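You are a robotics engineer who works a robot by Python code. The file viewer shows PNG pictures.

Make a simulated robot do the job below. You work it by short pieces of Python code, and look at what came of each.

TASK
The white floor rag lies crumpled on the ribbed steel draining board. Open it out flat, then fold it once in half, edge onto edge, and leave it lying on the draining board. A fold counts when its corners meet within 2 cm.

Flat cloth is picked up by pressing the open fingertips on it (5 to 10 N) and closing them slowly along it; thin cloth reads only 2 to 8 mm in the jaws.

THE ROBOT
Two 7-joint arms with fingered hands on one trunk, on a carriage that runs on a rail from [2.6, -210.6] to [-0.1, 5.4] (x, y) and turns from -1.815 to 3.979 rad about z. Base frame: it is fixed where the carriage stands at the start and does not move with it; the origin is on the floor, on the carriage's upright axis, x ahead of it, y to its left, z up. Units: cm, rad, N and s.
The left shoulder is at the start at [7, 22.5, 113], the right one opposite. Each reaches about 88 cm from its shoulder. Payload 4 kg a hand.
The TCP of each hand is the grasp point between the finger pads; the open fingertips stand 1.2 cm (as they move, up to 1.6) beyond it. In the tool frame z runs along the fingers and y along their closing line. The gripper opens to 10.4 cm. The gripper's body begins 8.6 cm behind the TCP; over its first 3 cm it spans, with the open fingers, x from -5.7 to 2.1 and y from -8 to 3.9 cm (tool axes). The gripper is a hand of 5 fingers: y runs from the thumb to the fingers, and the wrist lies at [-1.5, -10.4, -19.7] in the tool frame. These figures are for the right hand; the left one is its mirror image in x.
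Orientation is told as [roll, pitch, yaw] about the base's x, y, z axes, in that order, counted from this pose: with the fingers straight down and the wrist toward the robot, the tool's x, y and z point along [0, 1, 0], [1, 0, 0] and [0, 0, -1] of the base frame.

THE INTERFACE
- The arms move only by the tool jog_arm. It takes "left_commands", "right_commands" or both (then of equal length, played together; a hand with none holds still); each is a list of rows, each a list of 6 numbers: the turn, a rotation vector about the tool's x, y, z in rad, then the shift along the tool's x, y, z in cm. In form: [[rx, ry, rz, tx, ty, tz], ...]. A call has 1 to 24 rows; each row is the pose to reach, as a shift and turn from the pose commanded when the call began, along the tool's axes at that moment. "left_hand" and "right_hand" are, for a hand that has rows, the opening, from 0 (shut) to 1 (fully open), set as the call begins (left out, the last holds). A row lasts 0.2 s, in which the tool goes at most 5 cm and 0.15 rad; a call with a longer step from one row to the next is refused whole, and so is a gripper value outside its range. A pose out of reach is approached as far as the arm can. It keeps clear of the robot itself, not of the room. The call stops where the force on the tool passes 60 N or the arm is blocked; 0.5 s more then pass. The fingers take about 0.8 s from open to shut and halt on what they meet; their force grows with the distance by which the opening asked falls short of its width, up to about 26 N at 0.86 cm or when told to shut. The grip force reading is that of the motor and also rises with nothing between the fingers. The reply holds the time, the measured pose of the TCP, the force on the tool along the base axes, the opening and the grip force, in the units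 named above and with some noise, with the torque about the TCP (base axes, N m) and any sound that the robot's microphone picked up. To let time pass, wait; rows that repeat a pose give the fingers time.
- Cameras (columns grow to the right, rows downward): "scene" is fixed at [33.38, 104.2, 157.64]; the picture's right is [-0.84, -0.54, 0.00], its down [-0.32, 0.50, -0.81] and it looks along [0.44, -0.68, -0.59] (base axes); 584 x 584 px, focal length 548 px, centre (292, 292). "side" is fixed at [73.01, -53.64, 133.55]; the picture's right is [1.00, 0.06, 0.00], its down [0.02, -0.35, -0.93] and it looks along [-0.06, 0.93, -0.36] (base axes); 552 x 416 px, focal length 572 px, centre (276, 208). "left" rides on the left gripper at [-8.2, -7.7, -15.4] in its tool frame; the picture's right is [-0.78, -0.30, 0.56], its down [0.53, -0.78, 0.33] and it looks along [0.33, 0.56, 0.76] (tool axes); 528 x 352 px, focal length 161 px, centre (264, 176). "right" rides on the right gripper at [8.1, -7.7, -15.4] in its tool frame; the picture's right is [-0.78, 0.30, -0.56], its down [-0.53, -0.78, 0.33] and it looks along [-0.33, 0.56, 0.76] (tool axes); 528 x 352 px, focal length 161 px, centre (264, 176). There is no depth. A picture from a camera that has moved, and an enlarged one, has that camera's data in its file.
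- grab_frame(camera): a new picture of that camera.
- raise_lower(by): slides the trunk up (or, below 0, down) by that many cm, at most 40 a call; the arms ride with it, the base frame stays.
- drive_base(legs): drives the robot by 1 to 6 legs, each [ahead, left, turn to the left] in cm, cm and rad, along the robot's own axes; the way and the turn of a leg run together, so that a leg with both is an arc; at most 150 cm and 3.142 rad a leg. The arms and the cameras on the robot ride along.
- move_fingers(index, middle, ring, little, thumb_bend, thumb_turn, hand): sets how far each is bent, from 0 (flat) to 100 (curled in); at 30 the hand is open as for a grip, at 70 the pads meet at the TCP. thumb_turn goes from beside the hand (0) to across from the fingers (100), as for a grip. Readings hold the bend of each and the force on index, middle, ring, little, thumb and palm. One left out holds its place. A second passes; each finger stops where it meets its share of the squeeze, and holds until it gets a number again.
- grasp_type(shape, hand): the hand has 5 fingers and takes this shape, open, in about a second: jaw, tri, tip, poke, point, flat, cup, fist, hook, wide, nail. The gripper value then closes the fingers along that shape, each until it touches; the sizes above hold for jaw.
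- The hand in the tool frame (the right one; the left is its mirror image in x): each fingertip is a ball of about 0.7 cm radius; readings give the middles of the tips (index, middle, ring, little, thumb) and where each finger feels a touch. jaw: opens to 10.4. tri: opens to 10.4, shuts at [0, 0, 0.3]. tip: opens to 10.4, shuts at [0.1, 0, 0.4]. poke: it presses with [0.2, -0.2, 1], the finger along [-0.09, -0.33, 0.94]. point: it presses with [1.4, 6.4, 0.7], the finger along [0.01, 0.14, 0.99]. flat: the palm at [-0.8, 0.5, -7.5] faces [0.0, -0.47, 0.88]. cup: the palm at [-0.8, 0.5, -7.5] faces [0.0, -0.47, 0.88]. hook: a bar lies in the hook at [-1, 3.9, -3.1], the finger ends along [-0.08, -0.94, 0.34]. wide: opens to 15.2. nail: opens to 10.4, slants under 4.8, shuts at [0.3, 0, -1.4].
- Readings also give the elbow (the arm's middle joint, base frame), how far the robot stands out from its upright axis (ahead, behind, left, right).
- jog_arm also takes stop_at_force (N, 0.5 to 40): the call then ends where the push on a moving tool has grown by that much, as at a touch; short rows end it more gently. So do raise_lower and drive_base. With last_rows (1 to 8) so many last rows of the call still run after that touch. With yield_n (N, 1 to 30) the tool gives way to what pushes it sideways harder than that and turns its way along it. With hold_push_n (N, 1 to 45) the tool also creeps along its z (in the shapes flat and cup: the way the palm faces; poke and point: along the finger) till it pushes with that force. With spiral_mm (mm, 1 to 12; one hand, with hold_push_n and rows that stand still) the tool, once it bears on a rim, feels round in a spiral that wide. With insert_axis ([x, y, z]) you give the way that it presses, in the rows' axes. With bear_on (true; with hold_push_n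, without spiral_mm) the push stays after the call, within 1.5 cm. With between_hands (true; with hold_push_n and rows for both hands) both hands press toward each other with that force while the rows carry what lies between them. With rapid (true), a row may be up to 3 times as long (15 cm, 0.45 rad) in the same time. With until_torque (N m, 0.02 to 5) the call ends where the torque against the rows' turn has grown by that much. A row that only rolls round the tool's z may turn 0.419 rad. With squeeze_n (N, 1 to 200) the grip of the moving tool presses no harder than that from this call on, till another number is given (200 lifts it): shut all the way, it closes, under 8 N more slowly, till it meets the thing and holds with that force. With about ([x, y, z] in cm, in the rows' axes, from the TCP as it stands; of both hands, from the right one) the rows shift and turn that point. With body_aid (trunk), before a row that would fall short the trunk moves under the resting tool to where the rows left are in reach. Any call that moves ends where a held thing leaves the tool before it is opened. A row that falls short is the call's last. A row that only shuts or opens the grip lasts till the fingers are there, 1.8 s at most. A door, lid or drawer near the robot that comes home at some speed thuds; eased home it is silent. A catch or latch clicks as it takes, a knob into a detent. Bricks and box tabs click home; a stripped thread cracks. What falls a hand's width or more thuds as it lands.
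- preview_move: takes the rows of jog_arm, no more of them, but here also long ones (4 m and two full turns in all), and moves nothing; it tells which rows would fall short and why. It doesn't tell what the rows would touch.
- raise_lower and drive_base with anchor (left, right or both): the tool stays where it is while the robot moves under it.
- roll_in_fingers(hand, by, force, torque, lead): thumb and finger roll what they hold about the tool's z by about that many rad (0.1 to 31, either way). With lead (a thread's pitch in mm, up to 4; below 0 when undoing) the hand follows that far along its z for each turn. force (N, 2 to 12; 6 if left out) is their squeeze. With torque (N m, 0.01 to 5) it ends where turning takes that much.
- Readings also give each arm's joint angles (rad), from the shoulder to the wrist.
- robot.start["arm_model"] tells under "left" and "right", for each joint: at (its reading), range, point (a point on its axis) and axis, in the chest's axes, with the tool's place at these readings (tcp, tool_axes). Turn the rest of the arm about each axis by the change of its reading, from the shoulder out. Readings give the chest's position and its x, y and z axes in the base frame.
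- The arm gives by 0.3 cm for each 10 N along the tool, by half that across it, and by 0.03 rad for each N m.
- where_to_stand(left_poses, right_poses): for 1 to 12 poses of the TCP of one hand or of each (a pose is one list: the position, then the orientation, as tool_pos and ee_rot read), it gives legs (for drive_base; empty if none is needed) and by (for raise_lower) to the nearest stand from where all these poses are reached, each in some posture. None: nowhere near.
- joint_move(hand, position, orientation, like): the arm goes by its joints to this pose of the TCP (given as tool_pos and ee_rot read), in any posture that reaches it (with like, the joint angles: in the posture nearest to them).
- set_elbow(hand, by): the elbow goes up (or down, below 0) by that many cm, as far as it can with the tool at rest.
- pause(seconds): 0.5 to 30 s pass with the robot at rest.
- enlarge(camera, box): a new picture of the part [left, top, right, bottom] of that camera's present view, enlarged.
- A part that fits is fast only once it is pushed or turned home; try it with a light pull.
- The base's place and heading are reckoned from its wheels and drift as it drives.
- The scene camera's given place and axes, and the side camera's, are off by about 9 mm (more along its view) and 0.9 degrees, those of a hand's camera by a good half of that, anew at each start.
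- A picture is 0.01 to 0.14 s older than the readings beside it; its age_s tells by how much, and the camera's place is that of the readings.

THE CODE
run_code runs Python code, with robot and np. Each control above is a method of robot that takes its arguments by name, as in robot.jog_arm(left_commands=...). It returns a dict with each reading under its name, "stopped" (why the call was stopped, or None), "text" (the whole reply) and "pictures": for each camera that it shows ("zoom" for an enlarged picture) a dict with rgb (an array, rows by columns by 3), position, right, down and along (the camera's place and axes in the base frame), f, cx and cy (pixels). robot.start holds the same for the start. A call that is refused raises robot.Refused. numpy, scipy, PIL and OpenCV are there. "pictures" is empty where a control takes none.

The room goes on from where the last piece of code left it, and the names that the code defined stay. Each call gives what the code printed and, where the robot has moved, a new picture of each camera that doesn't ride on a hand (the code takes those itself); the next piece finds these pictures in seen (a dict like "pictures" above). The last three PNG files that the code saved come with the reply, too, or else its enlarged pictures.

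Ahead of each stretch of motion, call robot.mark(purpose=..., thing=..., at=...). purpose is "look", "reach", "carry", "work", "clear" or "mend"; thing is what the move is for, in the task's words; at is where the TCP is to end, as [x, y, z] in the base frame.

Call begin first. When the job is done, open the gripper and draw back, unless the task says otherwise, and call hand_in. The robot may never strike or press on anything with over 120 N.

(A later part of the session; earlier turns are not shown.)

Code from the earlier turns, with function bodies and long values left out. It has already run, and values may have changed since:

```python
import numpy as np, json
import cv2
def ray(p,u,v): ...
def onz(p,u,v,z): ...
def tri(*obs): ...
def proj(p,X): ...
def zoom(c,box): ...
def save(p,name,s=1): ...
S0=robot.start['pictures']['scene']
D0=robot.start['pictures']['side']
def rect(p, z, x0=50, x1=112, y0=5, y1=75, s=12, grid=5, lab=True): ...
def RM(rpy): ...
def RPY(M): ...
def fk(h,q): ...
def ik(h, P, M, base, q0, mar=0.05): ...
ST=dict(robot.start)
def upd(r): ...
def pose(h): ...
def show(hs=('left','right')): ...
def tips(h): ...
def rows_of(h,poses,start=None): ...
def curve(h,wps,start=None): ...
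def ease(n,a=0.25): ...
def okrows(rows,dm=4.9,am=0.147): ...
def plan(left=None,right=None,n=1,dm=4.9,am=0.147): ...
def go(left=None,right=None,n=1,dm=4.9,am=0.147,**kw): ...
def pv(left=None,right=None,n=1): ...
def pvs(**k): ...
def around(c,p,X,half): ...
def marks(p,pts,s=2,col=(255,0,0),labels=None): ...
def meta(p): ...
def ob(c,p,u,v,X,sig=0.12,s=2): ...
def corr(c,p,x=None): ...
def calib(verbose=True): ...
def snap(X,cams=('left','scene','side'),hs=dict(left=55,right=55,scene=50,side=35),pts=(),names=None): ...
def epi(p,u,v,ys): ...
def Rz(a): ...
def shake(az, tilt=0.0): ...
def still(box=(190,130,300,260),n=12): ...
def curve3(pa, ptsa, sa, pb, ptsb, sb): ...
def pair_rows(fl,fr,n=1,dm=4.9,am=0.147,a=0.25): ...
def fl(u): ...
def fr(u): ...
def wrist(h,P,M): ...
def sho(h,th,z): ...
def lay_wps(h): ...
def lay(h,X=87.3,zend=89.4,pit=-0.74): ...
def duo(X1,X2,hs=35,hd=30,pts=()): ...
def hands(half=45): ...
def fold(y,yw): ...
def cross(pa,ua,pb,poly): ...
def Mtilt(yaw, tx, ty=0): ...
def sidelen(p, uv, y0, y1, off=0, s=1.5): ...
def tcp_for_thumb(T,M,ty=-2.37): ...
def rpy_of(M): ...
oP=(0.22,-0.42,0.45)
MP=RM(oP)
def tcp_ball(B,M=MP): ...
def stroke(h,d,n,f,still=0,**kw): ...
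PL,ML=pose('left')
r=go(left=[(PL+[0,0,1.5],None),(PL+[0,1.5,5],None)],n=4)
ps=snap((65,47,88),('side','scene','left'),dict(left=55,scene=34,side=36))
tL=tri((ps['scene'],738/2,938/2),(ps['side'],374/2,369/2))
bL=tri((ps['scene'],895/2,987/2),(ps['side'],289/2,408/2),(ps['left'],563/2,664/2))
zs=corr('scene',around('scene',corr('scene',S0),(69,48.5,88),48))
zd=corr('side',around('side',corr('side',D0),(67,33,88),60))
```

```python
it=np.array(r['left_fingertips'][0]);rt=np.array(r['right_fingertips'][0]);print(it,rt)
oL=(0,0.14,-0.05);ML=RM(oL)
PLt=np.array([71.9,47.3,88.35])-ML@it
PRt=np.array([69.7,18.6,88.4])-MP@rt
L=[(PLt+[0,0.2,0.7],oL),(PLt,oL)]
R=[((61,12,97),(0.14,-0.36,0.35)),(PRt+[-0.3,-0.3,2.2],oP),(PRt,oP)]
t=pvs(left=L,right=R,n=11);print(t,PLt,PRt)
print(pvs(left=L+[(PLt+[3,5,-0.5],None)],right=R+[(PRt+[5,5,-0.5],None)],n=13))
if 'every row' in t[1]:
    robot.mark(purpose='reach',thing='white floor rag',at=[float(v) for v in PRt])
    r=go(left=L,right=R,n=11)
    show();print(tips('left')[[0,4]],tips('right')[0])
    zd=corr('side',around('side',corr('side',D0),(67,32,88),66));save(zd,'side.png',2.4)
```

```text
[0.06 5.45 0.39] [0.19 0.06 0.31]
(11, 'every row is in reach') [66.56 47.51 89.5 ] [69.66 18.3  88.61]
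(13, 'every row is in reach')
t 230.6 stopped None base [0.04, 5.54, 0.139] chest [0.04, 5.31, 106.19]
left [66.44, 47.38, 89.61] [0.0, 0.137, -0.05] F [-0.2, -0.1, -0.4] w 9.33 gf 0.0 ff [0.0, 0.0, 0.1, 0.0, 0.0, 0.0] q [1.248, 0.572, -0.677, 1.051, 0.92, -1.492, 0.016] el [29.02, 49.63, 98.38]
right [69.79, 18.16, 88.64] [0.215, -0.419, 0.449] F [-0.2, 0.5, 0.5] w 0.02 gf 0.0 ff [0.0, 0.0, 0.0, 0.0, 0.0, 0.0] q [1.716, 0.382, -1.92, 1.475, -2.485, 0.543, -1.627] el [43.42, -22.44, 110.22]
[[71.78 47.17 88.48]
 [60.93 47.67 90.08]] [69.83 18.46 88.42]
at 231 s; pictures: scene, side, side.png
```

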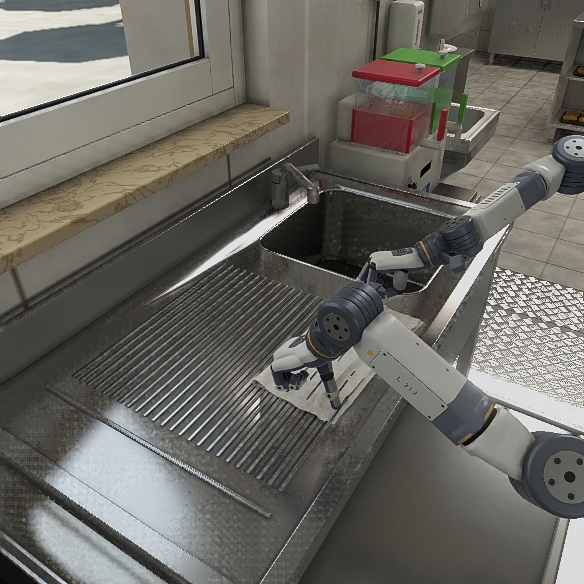

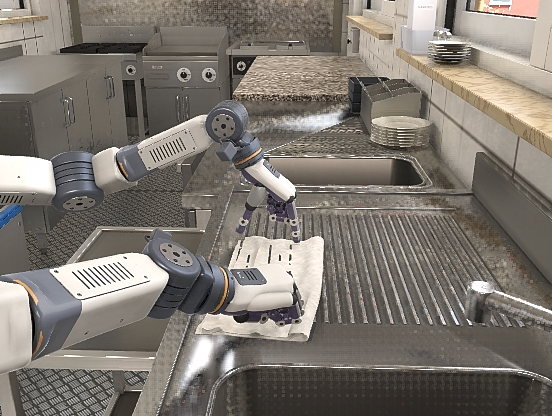

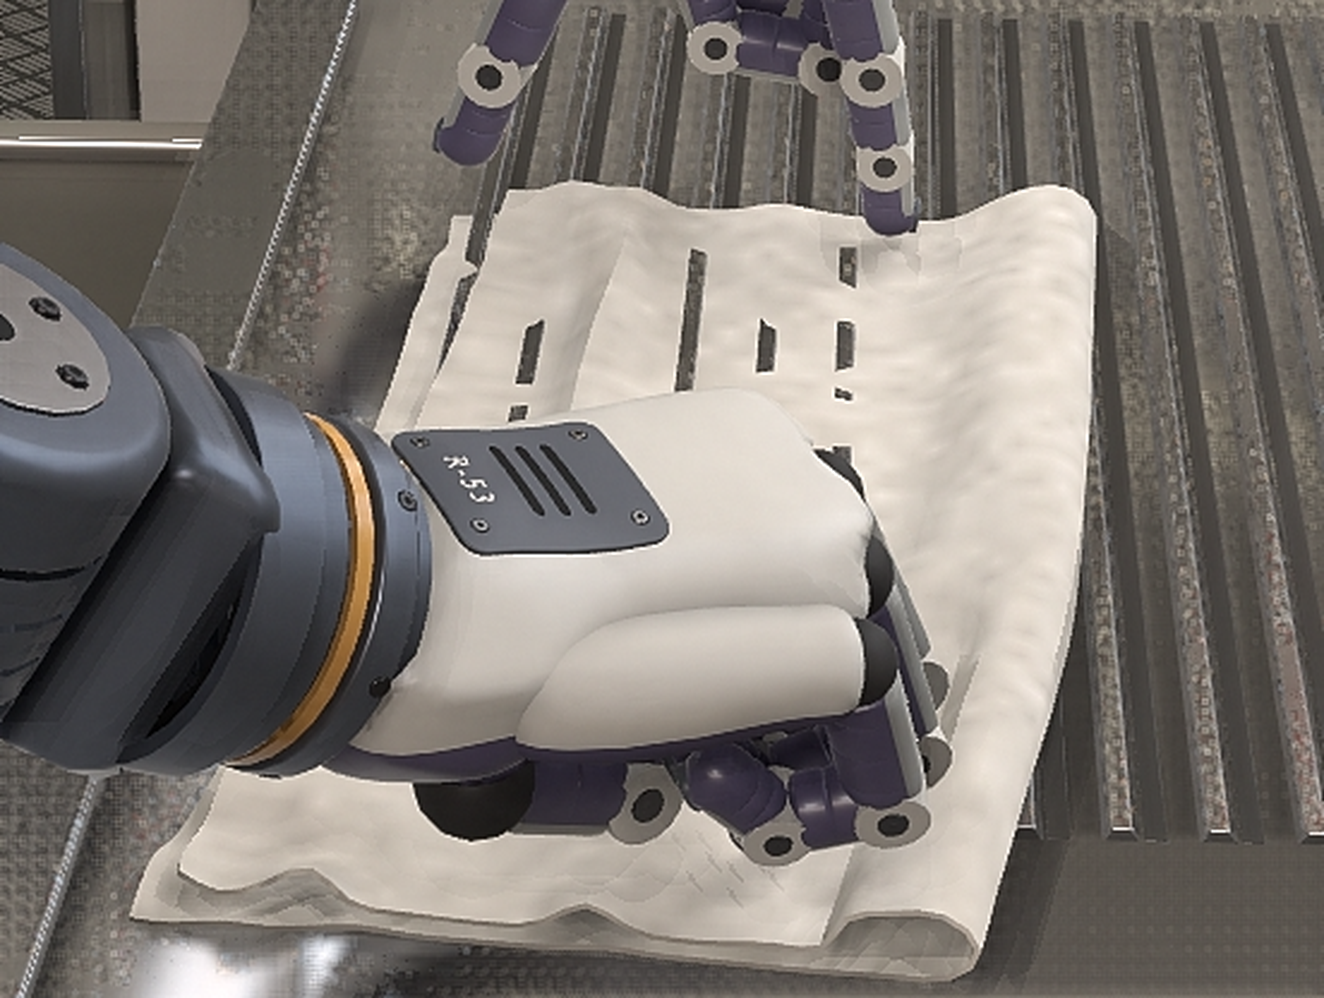

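```python
robot.mark(purpose='carry',thing='white floor rag',at=[74.9,23.2,88.0])
rows={h+'_commands':[[0,0,0]+[float(v) for v in pose(h)[1].T@np.array([0,0,-0.3])]]*6 for h in('left','right')}
r=upd(robot.jog_arm(**rows,hold_push_n=3.5))
show();print(tips('left')[[0,4]],tips('right')[0])
if tips('left')[0][2]<87.95 and tips('right')[0][2]<87.95:
    rows={h+'_commands':[[0,0,0]+[float(v) for v in pose(h)[1].T@(np.array(d)*u)] for u in ease(10)] for h,d in(('left',(3.3,5.2,0)),('right',(5.2,5.0,0)))}
    r=upd(robot.jog_arm(**rows,hold_push_n=3.5))
    show();print(tips('left')[[0,4]],tips('right')[0])
zd=corr('side',around('side',corr('side',D0),(70,36,88),66));save(zd,'side.png',2.4)
```

```text
t 232.4 stopped None base [0.04, 5.54, 0.139] chest [0.03, 5.3, 106.17]
left [66.29, 47.51, 88.76] [-0.001, 0.132, -0.05] F [0.8, 0.9, 3.2] w 9.2 gf 0.0 ff [0.1, 0.0, 0.0, 0.0, 0.1, 0.1] q [1.225, 0.579, -0.674, 1.068, 0.918, -1.477, 0.021] el [28.99, 49.86, 97.59]
right [69.81, 18.24, 88.04] [0.215, -0.423, 0.446] F [-0.3, 0.6, 2.5] w 0.02 gf 0.1 ff [0.0, 0.1, 0.0, 0.0, 0.0, 0.0] q [1.696, 0.38, -1.913, 1.47, -2.512, 0.545, -1.618] el [43.36, -22.21, 109.51]
[[71.6  47.2  87.69]
 [60.78 47.8  89.2 ]] [69.87 18.49 87.78]
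t 234.9 stopped None base [0.04, 5.54, 0.139] chest [0.03, 5.28, 106.17]
left [69.7, 52.61, 88.8] [0.001, 0.128, -0.052] F [0.0, 0.0, 4.7] w 9.51 gf 0.1 ff [0.1, 0.1, 0.0, 0.0, 0.0, 0.1] q [1.375, 0.487, -0.675, 0.646, 0.915, -1.361, -0.23] el [31.83, 47.1, 101.73]
right [74.8, 23.4, 88.08] [0.218, -0.419, 0.449] F [0.4, 0.4, 0.5] w 0.02 gf 0.0 ff [0.1, 0.1, 0.0, 0.0, 0.0, 0.0] q [1.695, 0.15, -1.986, 1.093, -2.248, 0.394, -1.796] el [44.05, -14.44, 109.39]
[[74.77 52.42 87.73]
 [64.19 52.91 89.22]] [75.15 23.91 87.93]
at 235 s; pictures: scene, side, side.png
```

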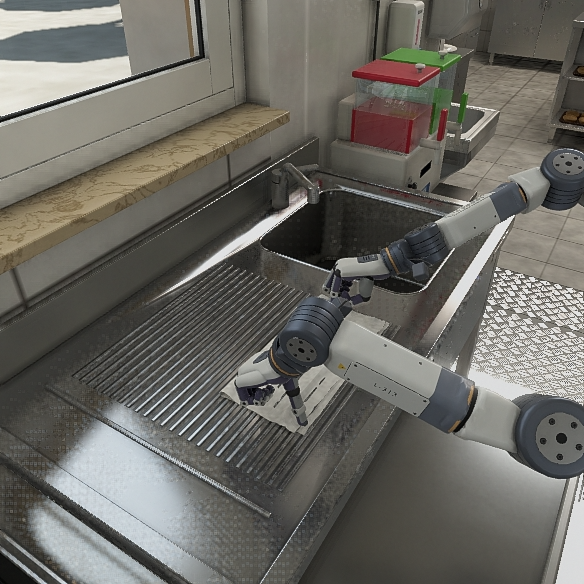

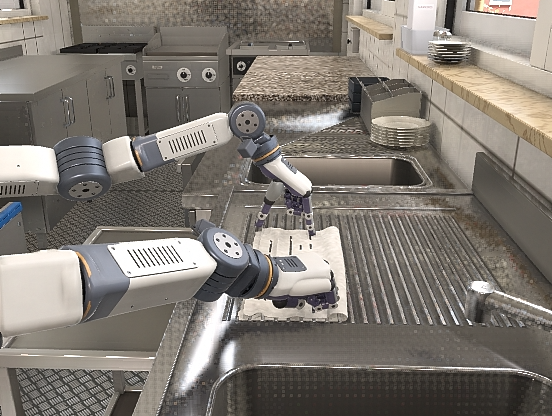

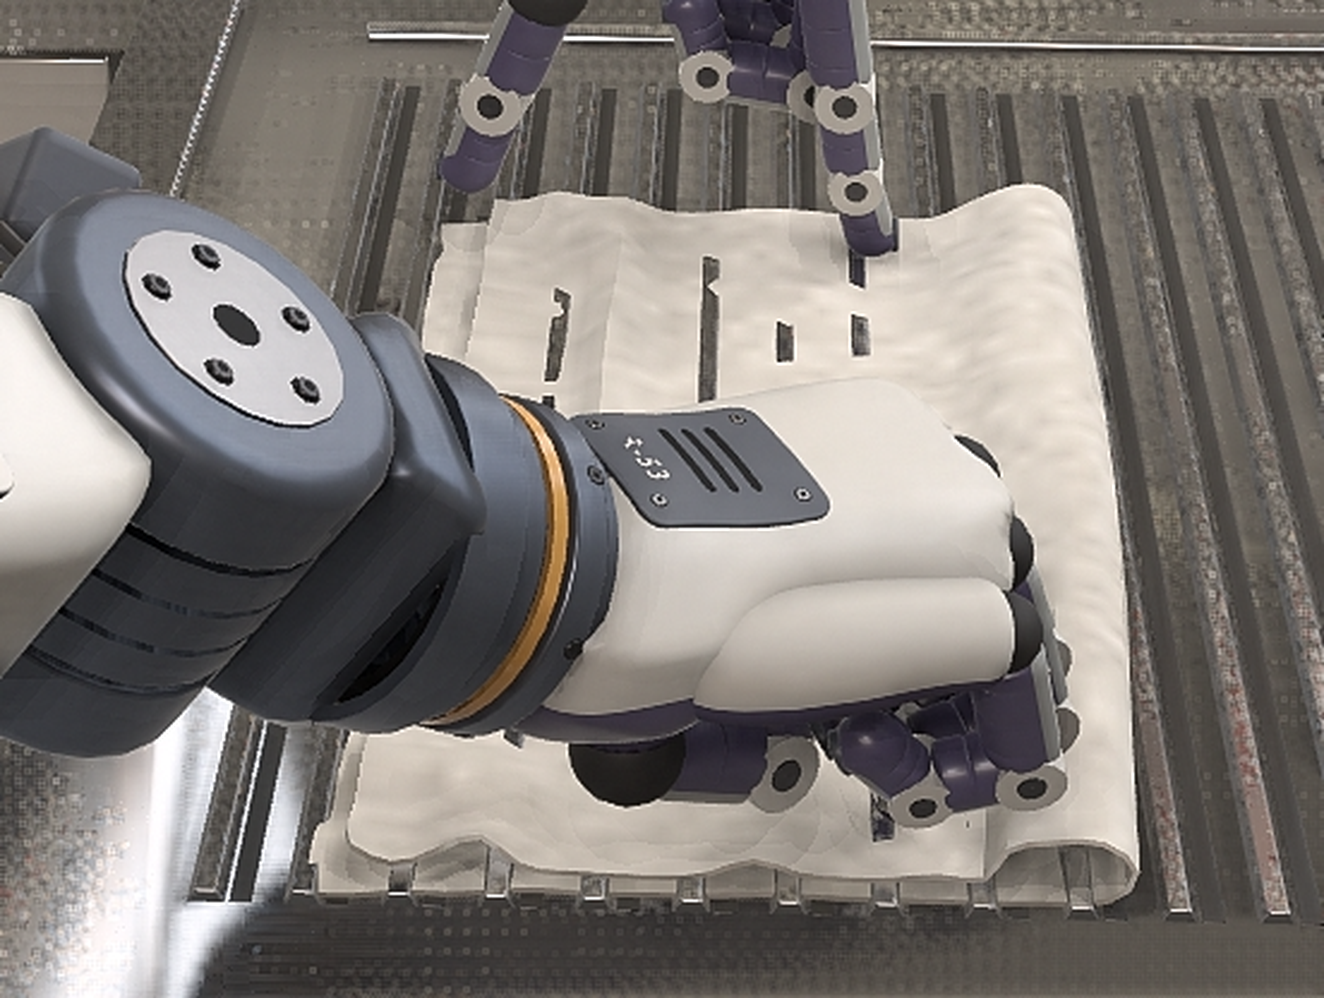

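```python
PL,_=pose('left');PR,_=pose('right')
L=[(PL+[0,0,1.8],None),(PL+[-1,1,7],None)]
R=[(PR+[0,0,1.8],None),(PR+[-1.5,-1,8.5],None)]
robot.mark(purpose='clear',thing='white floor rag',at=[float(v) for v in R[-1][0]])
r=go(left=L,right=R,n=6)
if r['stopped']:
    print(r['stopped']);r=go(left=L[1:],right=R[1:],n=4)
show()
ps4=duo((64.3,54,87.6),(64,21,87.6),16,14)
imgs=[]
for h,X in(('left',(64.3,54,87.6)),('right',(64,21,87.6))):
    p=corr(h,robot.grab_frame(camera=h)['pictures'][h]);imgs.append(corr(h,around(h,p,X,24)))
save(np.hstack([marks(i,[],s=1.6) for i in imgs]),'hands.png')
```

```text
t 236.6 stopped None base [0.04, 5.54, 0.139] chest [0.05, 5.28, 106.12]
left [68.77, 53.81, 95.72] [-0.001, 0.139, -0.052] F [0.4, 0.8, 0.4] w 9.21 gf 0.0 ff [0.0, 0.0, 0.0, 0.0, 0.0, 0.1] q [1.506, 0.483, -0.668, 0.595, 0.901, -1.471, -0.257] el [32.01, 47.59, 105.74]
right [73.42, 22.33, 96.33] [0.218, -0.419, 0.447] F [-0.7, -0.4, -0.3] w 0.02 gf 0.0 ff [0.0, 0.0, 0.0, 0.0, 0.1, 0.0] q [1.868, 0.204, -1.983, 1.21, -2.037, 0.466, -1.909] el [43.06, -16.52, 115.43]
at 237 s; pictures: scene, side, scene.png, side.png, hands.png
```

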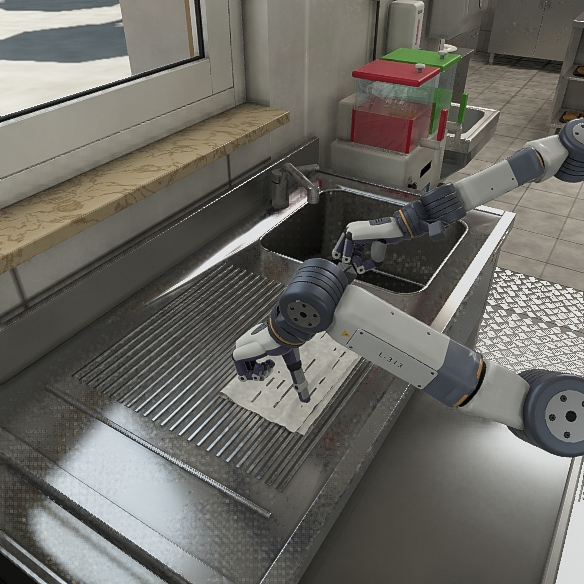

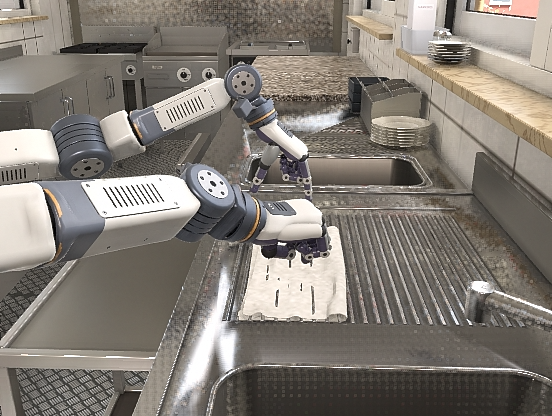

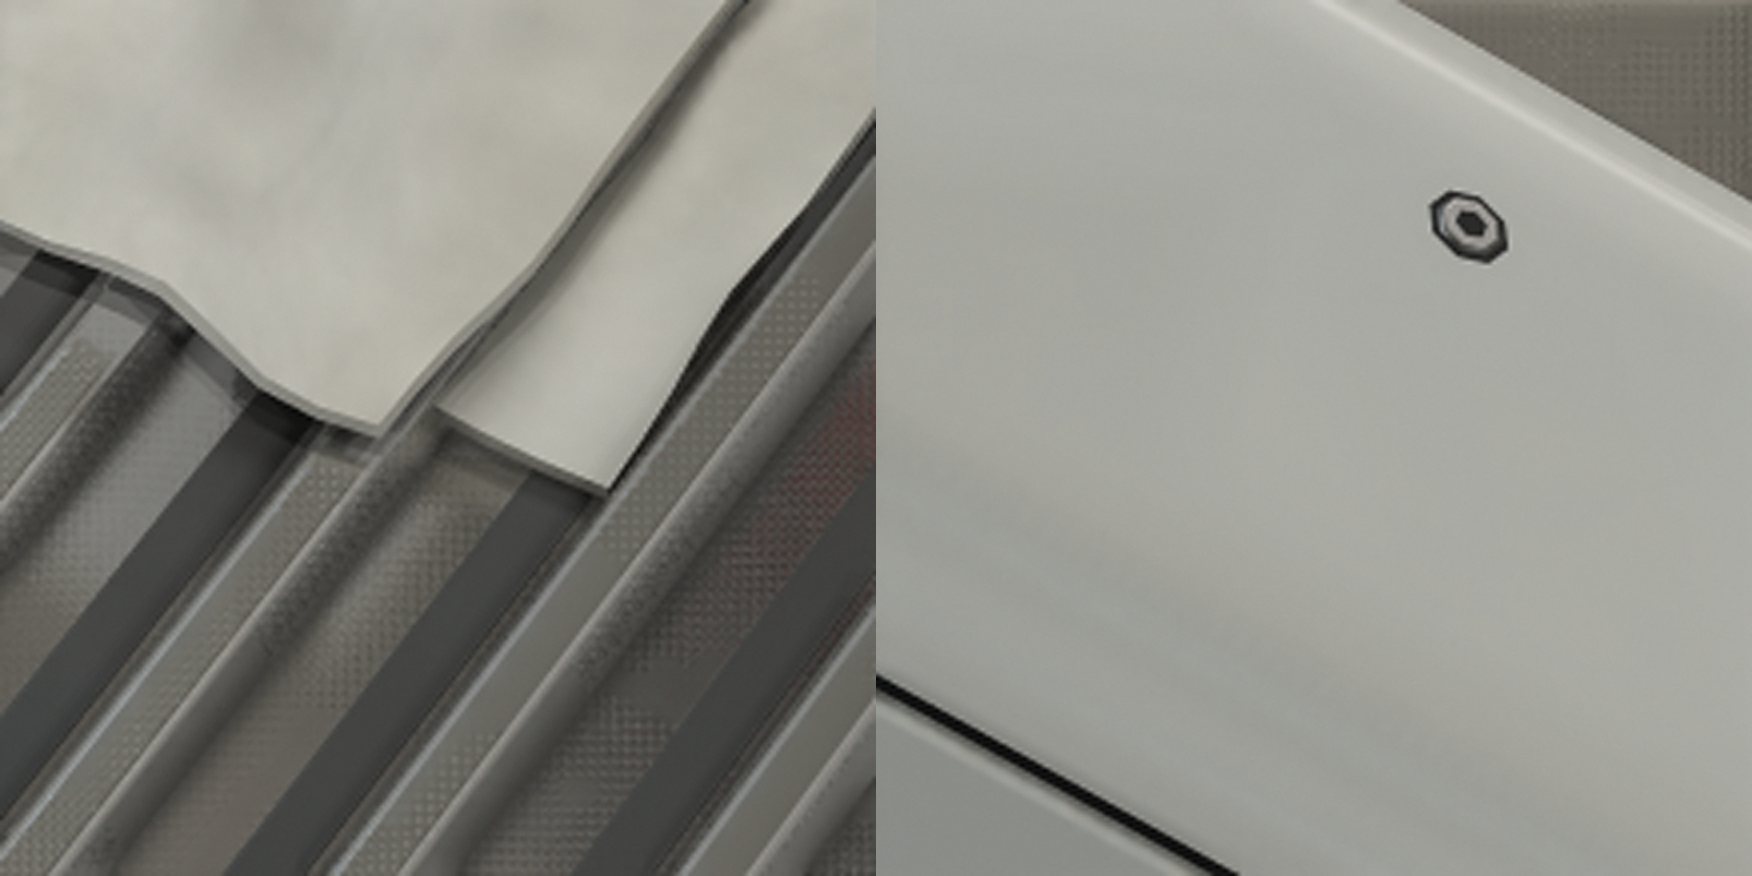

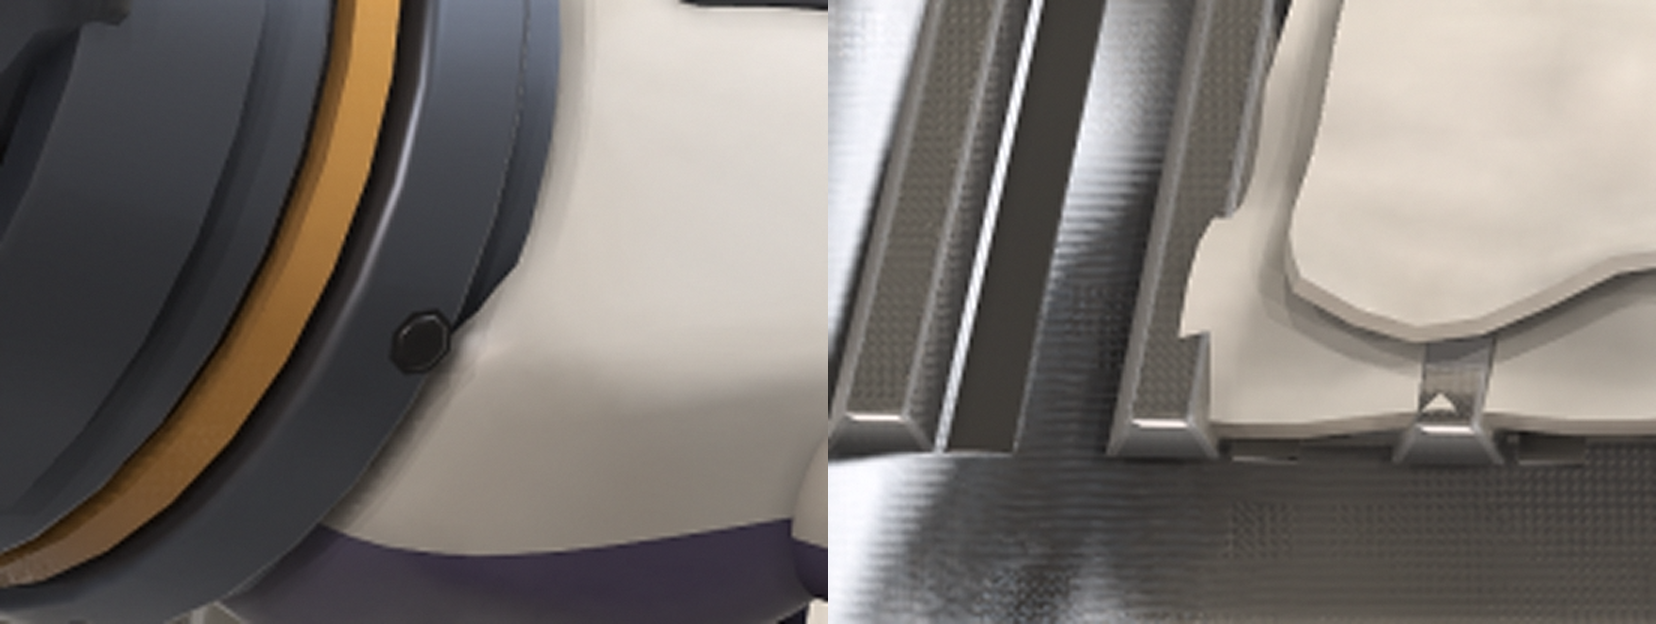

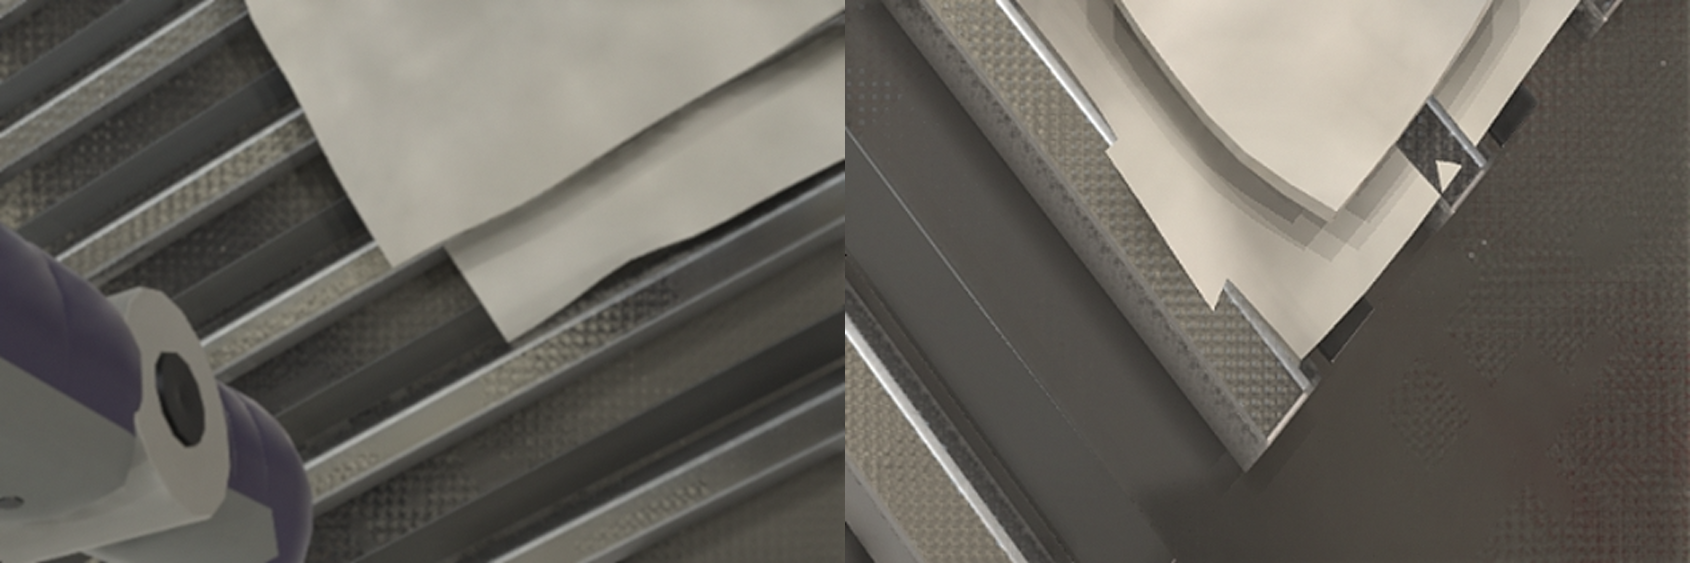

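```python
for nm,(a,b) in dict(Ltop=((ps4[0],378/1.5,432/1.5),(imgs[0],390/1.6,267/1.6)),Lbot=((ps4[0],607/1.5,490/1.5),(imgs[0],509/1.6,343/1.6)),
    Rtop=((ps4[3],(1295-828)/1.5,285/1.5),(imgs[1],(1336-845)/1.6,215/1.6)),Rbot=((ps4[3],(1175-828)/1.5,428/1.5),(imgs[1],(1272-845)/1.6,400/1.6))).items():
    x,e=tri(a,b); print(nm,np.round(x,2),e); globals()['c_'+nm]=x
print(np.linalg.norm(c_Ltop-c_Lbot),np.linalg.norm(c_Rtop-c_Rbot))
ps4=duo((c_Ltop+c_Lbot)/2,(c_Rtop+c_Rbot)/2,hs=20,hd=20)
imgs=hands(45)
```

```text
Ltop [64.72 54.24 87.65] [0.01, 0.01]
Lbot [63.36 53.5  87.19] [0.04, 0.04]
Rtop [64.36 20.99 87.94] [0.13, 0.13]
Rbot [63.57 20.43 87.14] [0.1, 0.1]
1.615148759738434 1.2563019493813599
at 237 s; pictures: scene.png, side.png, hands.png
```

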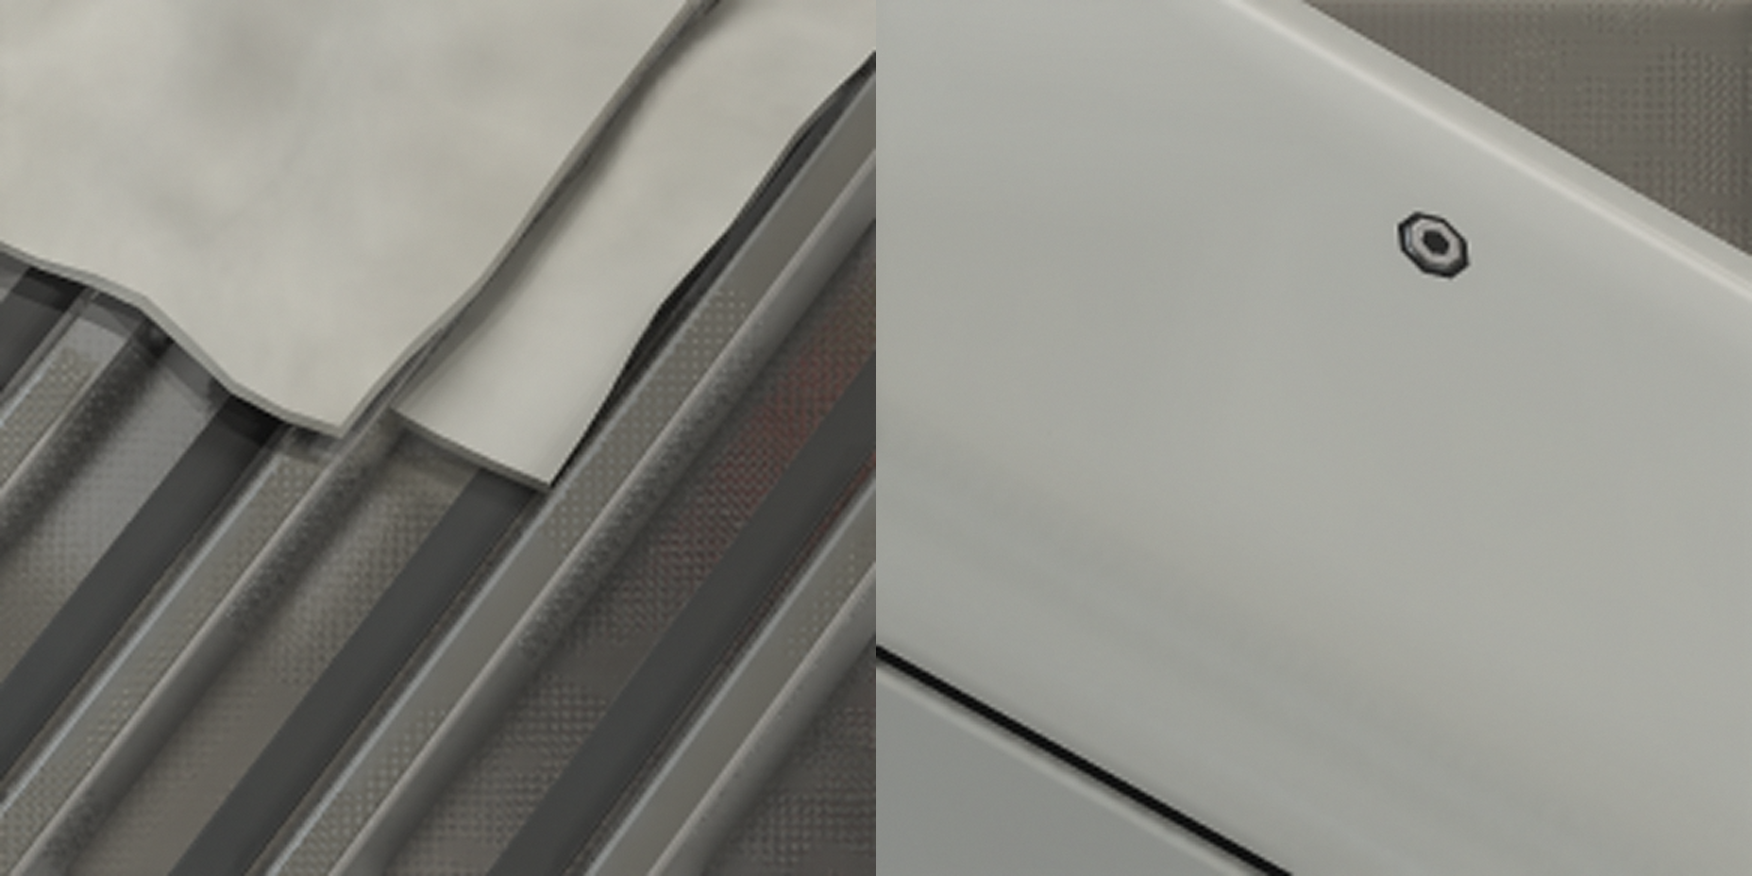

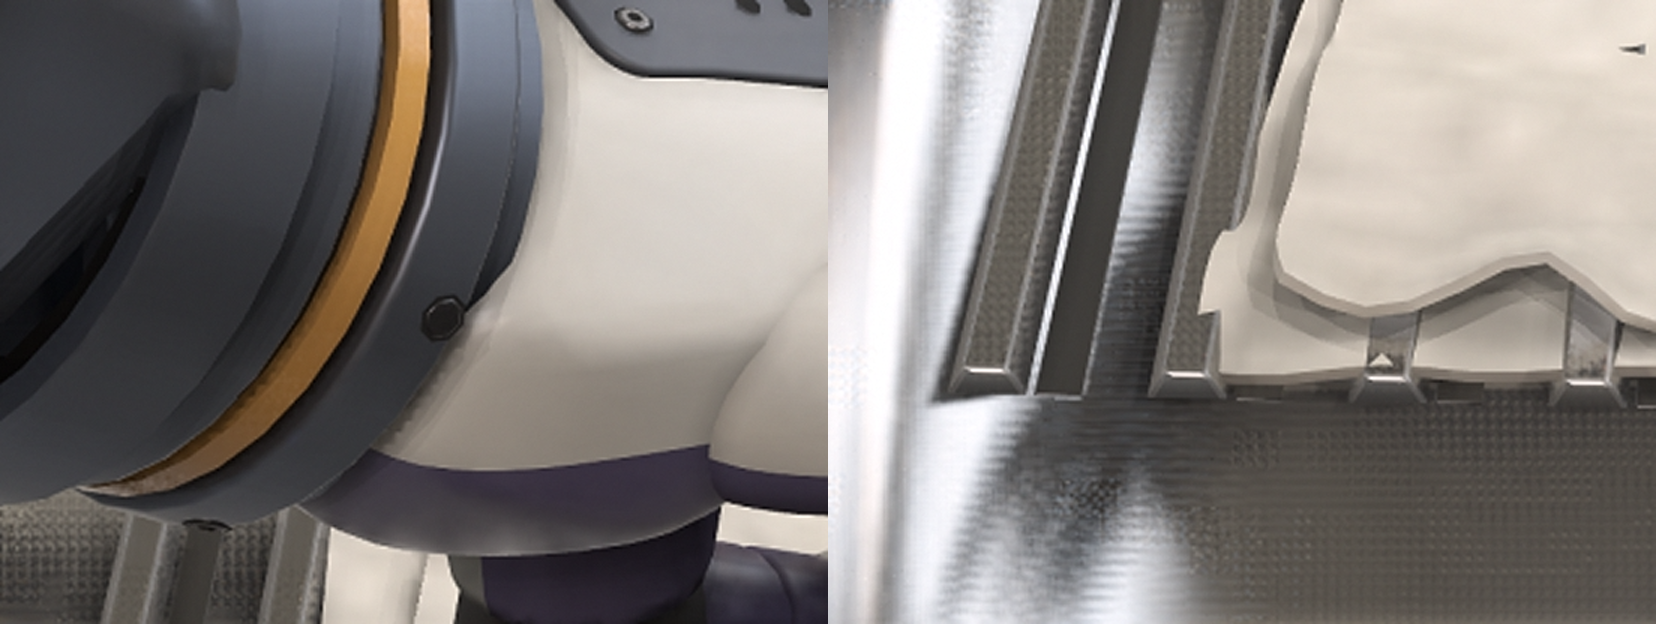

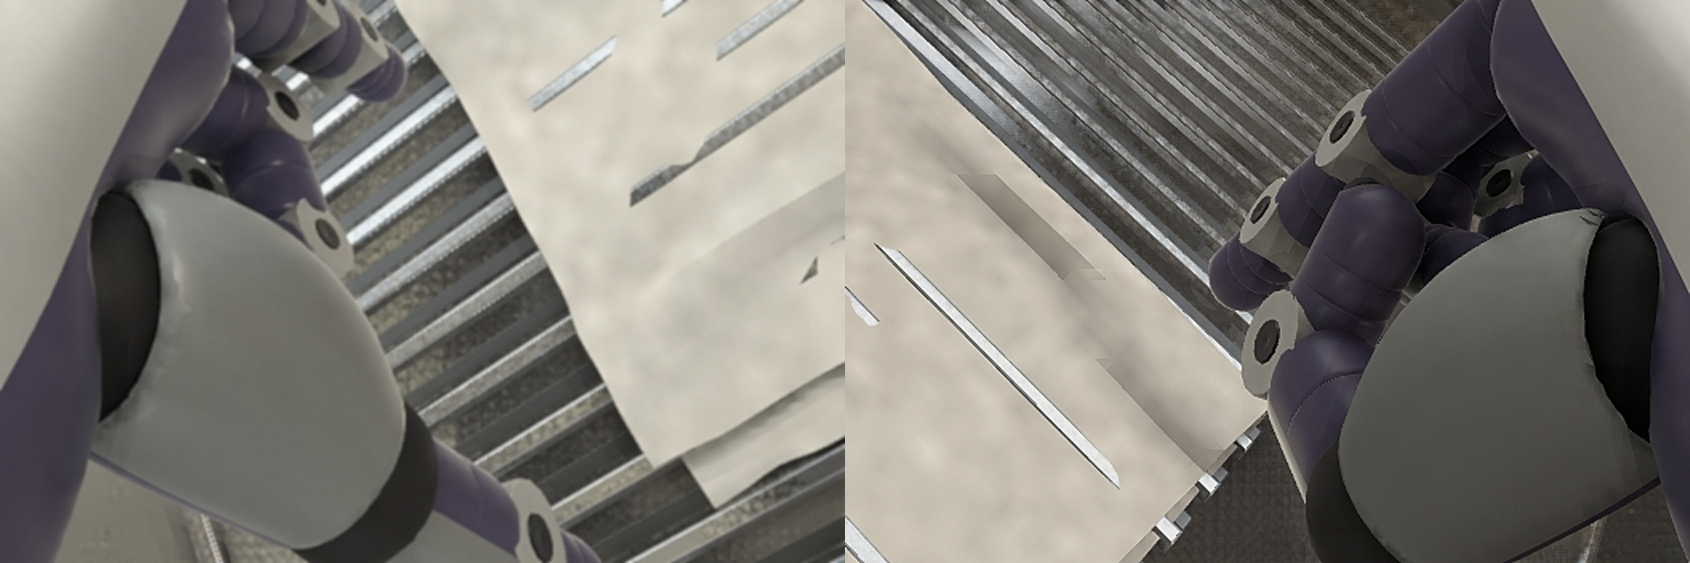

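```python
L=[(np.array([60,54,103.]),None),(np.array([48,54,108.]),(0,-0.1,-0.05))]
R=[(np.array([61,12,103.]),(0.1,-0.33,0.3)),(np.array([47,2,106.]),(0,-0.25,0.15))]
try:
    print(pvs(left=L,right=R))
except Exception as e: print('err',e)
pl=plan(L,R,1,4.9,0.147); print({k:len(v) for k,v in pl.items()})
print(robot.preview_move(**pl)['text'])
```

```text
(9, 'every row is in reach')
{'left_commands': 9, 'right_commands': 9}
every row is in reach
left fingertips at the last pose, as now bent (base frame): [[53.4, 53.5, 108.0], [47.2, 54.7, 112.5], [46.8, 56.3, 113.2], [46.7, 57.4, 113.9], [42.5, 54.0, 107.0]]
right fingertips at the last pose, as now bent (base frame): [[47.2, 2.1, 105.7], [45.8, 0.8, 110.5], [45.4, -0.9, 111.1], [45.3, -2.1, 111.8], [45.7, 2.3, 109.9]]
at 237 s; pictures: scene, side
```

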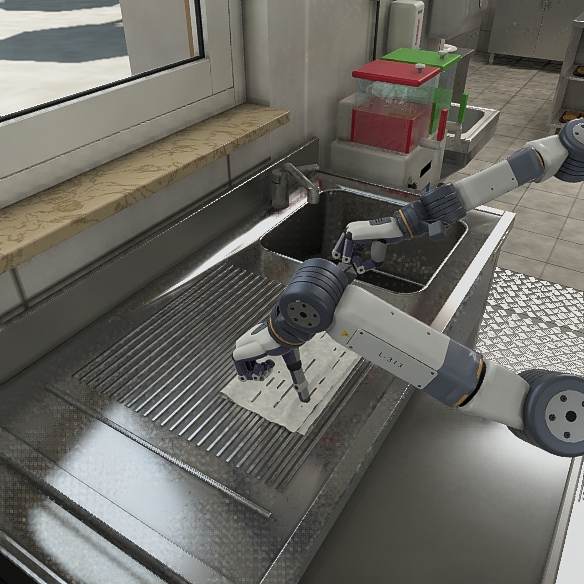

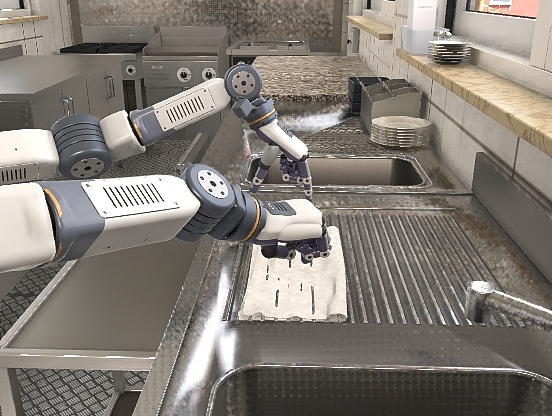

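```python
robot.mark(purpose='clear',thing='white floor rag',at=[48,54,108])
r=go(left=L,right=R,left_hand=1,right_hand=1)
print(r['stopped']); show()
print(ST['left_elbow'],ST['right_elbow'],ST['left_grip_width'],ST['right_grip_width'],ST['right_shape'])
```

```text
None
t 238.9 stopped None base [0.03, 5.54, 0.139] chest [0.08, 5.28, 106.16]
left [48.03, 53.69, 107.83] [0.006, -0.102, -0.045] F [-0.3, -0.4, 1.1] w 9.37 gf 0.1 ff [0.1, 0.1, 0.0, 0.0, 0.0, 0.1] q [1.175, 1.051, -0.312, 1.705, 1.239, -1.754, 0.162] el [16.42, 60.19, 101.16]
right [47.14, 1.87, 105.96] [0.005, -0.255, 0.151] F [0.4, -0.1, -0.5] w 0.02 gf 0.0 ff [0.1, 0.1, 0.1, 0.0, 0.0, 0.0] q [2.506, 0.686, -1.936, 2.288, -1.78, 1.285, -1.52] el [29.79, -33.78, 127.66]
[16.42, 60.19, 101.16] [29.79, -33.78, 127.66] 9.37 0.02 poke
at 239 s; pictures: scene, side
```

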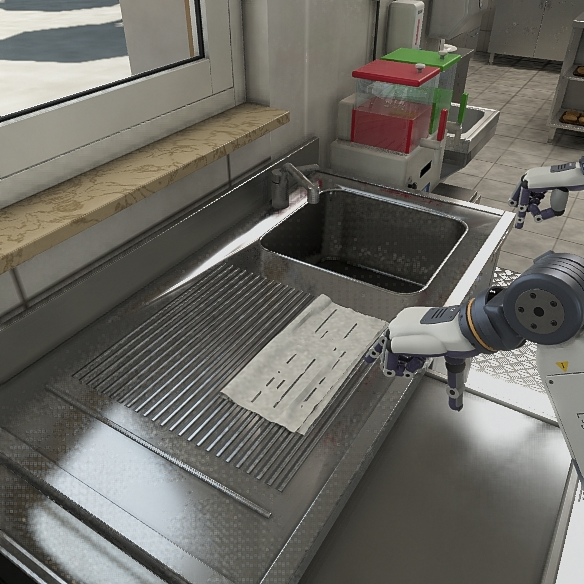

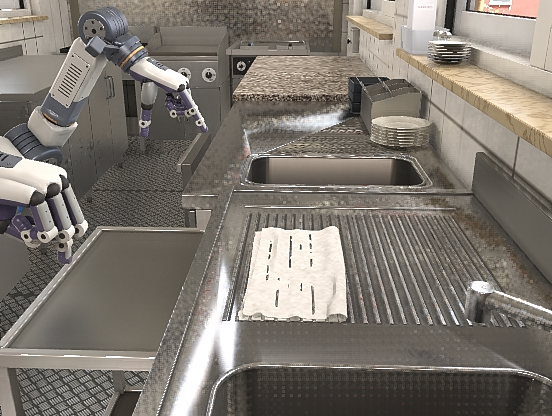

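```python
r=upd(robot.grasp_type(shape='jaw',hand='right')); show()
ps5=duo((c_Ltop+c_Lbot)/2,(c_Rtop+c_Rbot)/2,hs=20,hd=20)
Xc=np.array([71.5,37,87.5])
a=corr('scene',around('scene',corr('scene',S0),Xc,100)); b=corr('side',around('side',corr('side',D0),Xc,80))
ia=marks(a,[],s=1.4); ib=marks(b,[],s=1.4)
ib=cv2.resize(ib,(int(ib.shape[1]*ia.shape[0]/ib.shape[0]),ia.shape[0]))
save(np.hstack([ia,ib]),'all.png')
```

```text
t 241.9 stopped None base [0.04, 5.54, 0.139] chest [0.07, 5.28, 106.16]
left [48.04, 53.7, 107.82] [0.006, -0.102, -0.045] F [0.2, 0.0, -0.5] w 9.37 gf 0.1 ff [0.0, 0.0, 0.0, 0.0, 0.0, 0.1] q [1.175, 1.051, -0.314, 1.703, 1.237, -1.756, 0.161] el [16.42, 60.19, 101.16]
right [47.12, 1.87, 105.98] [0.003, -0.252, 0.151] F [-0.4, -0.1, -0.3] w 9.38 gf 0.0 ff [0.0, 0.0, 0.1, 0.1, 0.0, 0.0] q [2.506, 0.686, -1.936, 2.286, -1.775, 1.285, -1.524] el [29.71, -33.42, 127.7]
at 245 s; pictures: scene, side, scene.png, side.png, all.png
```

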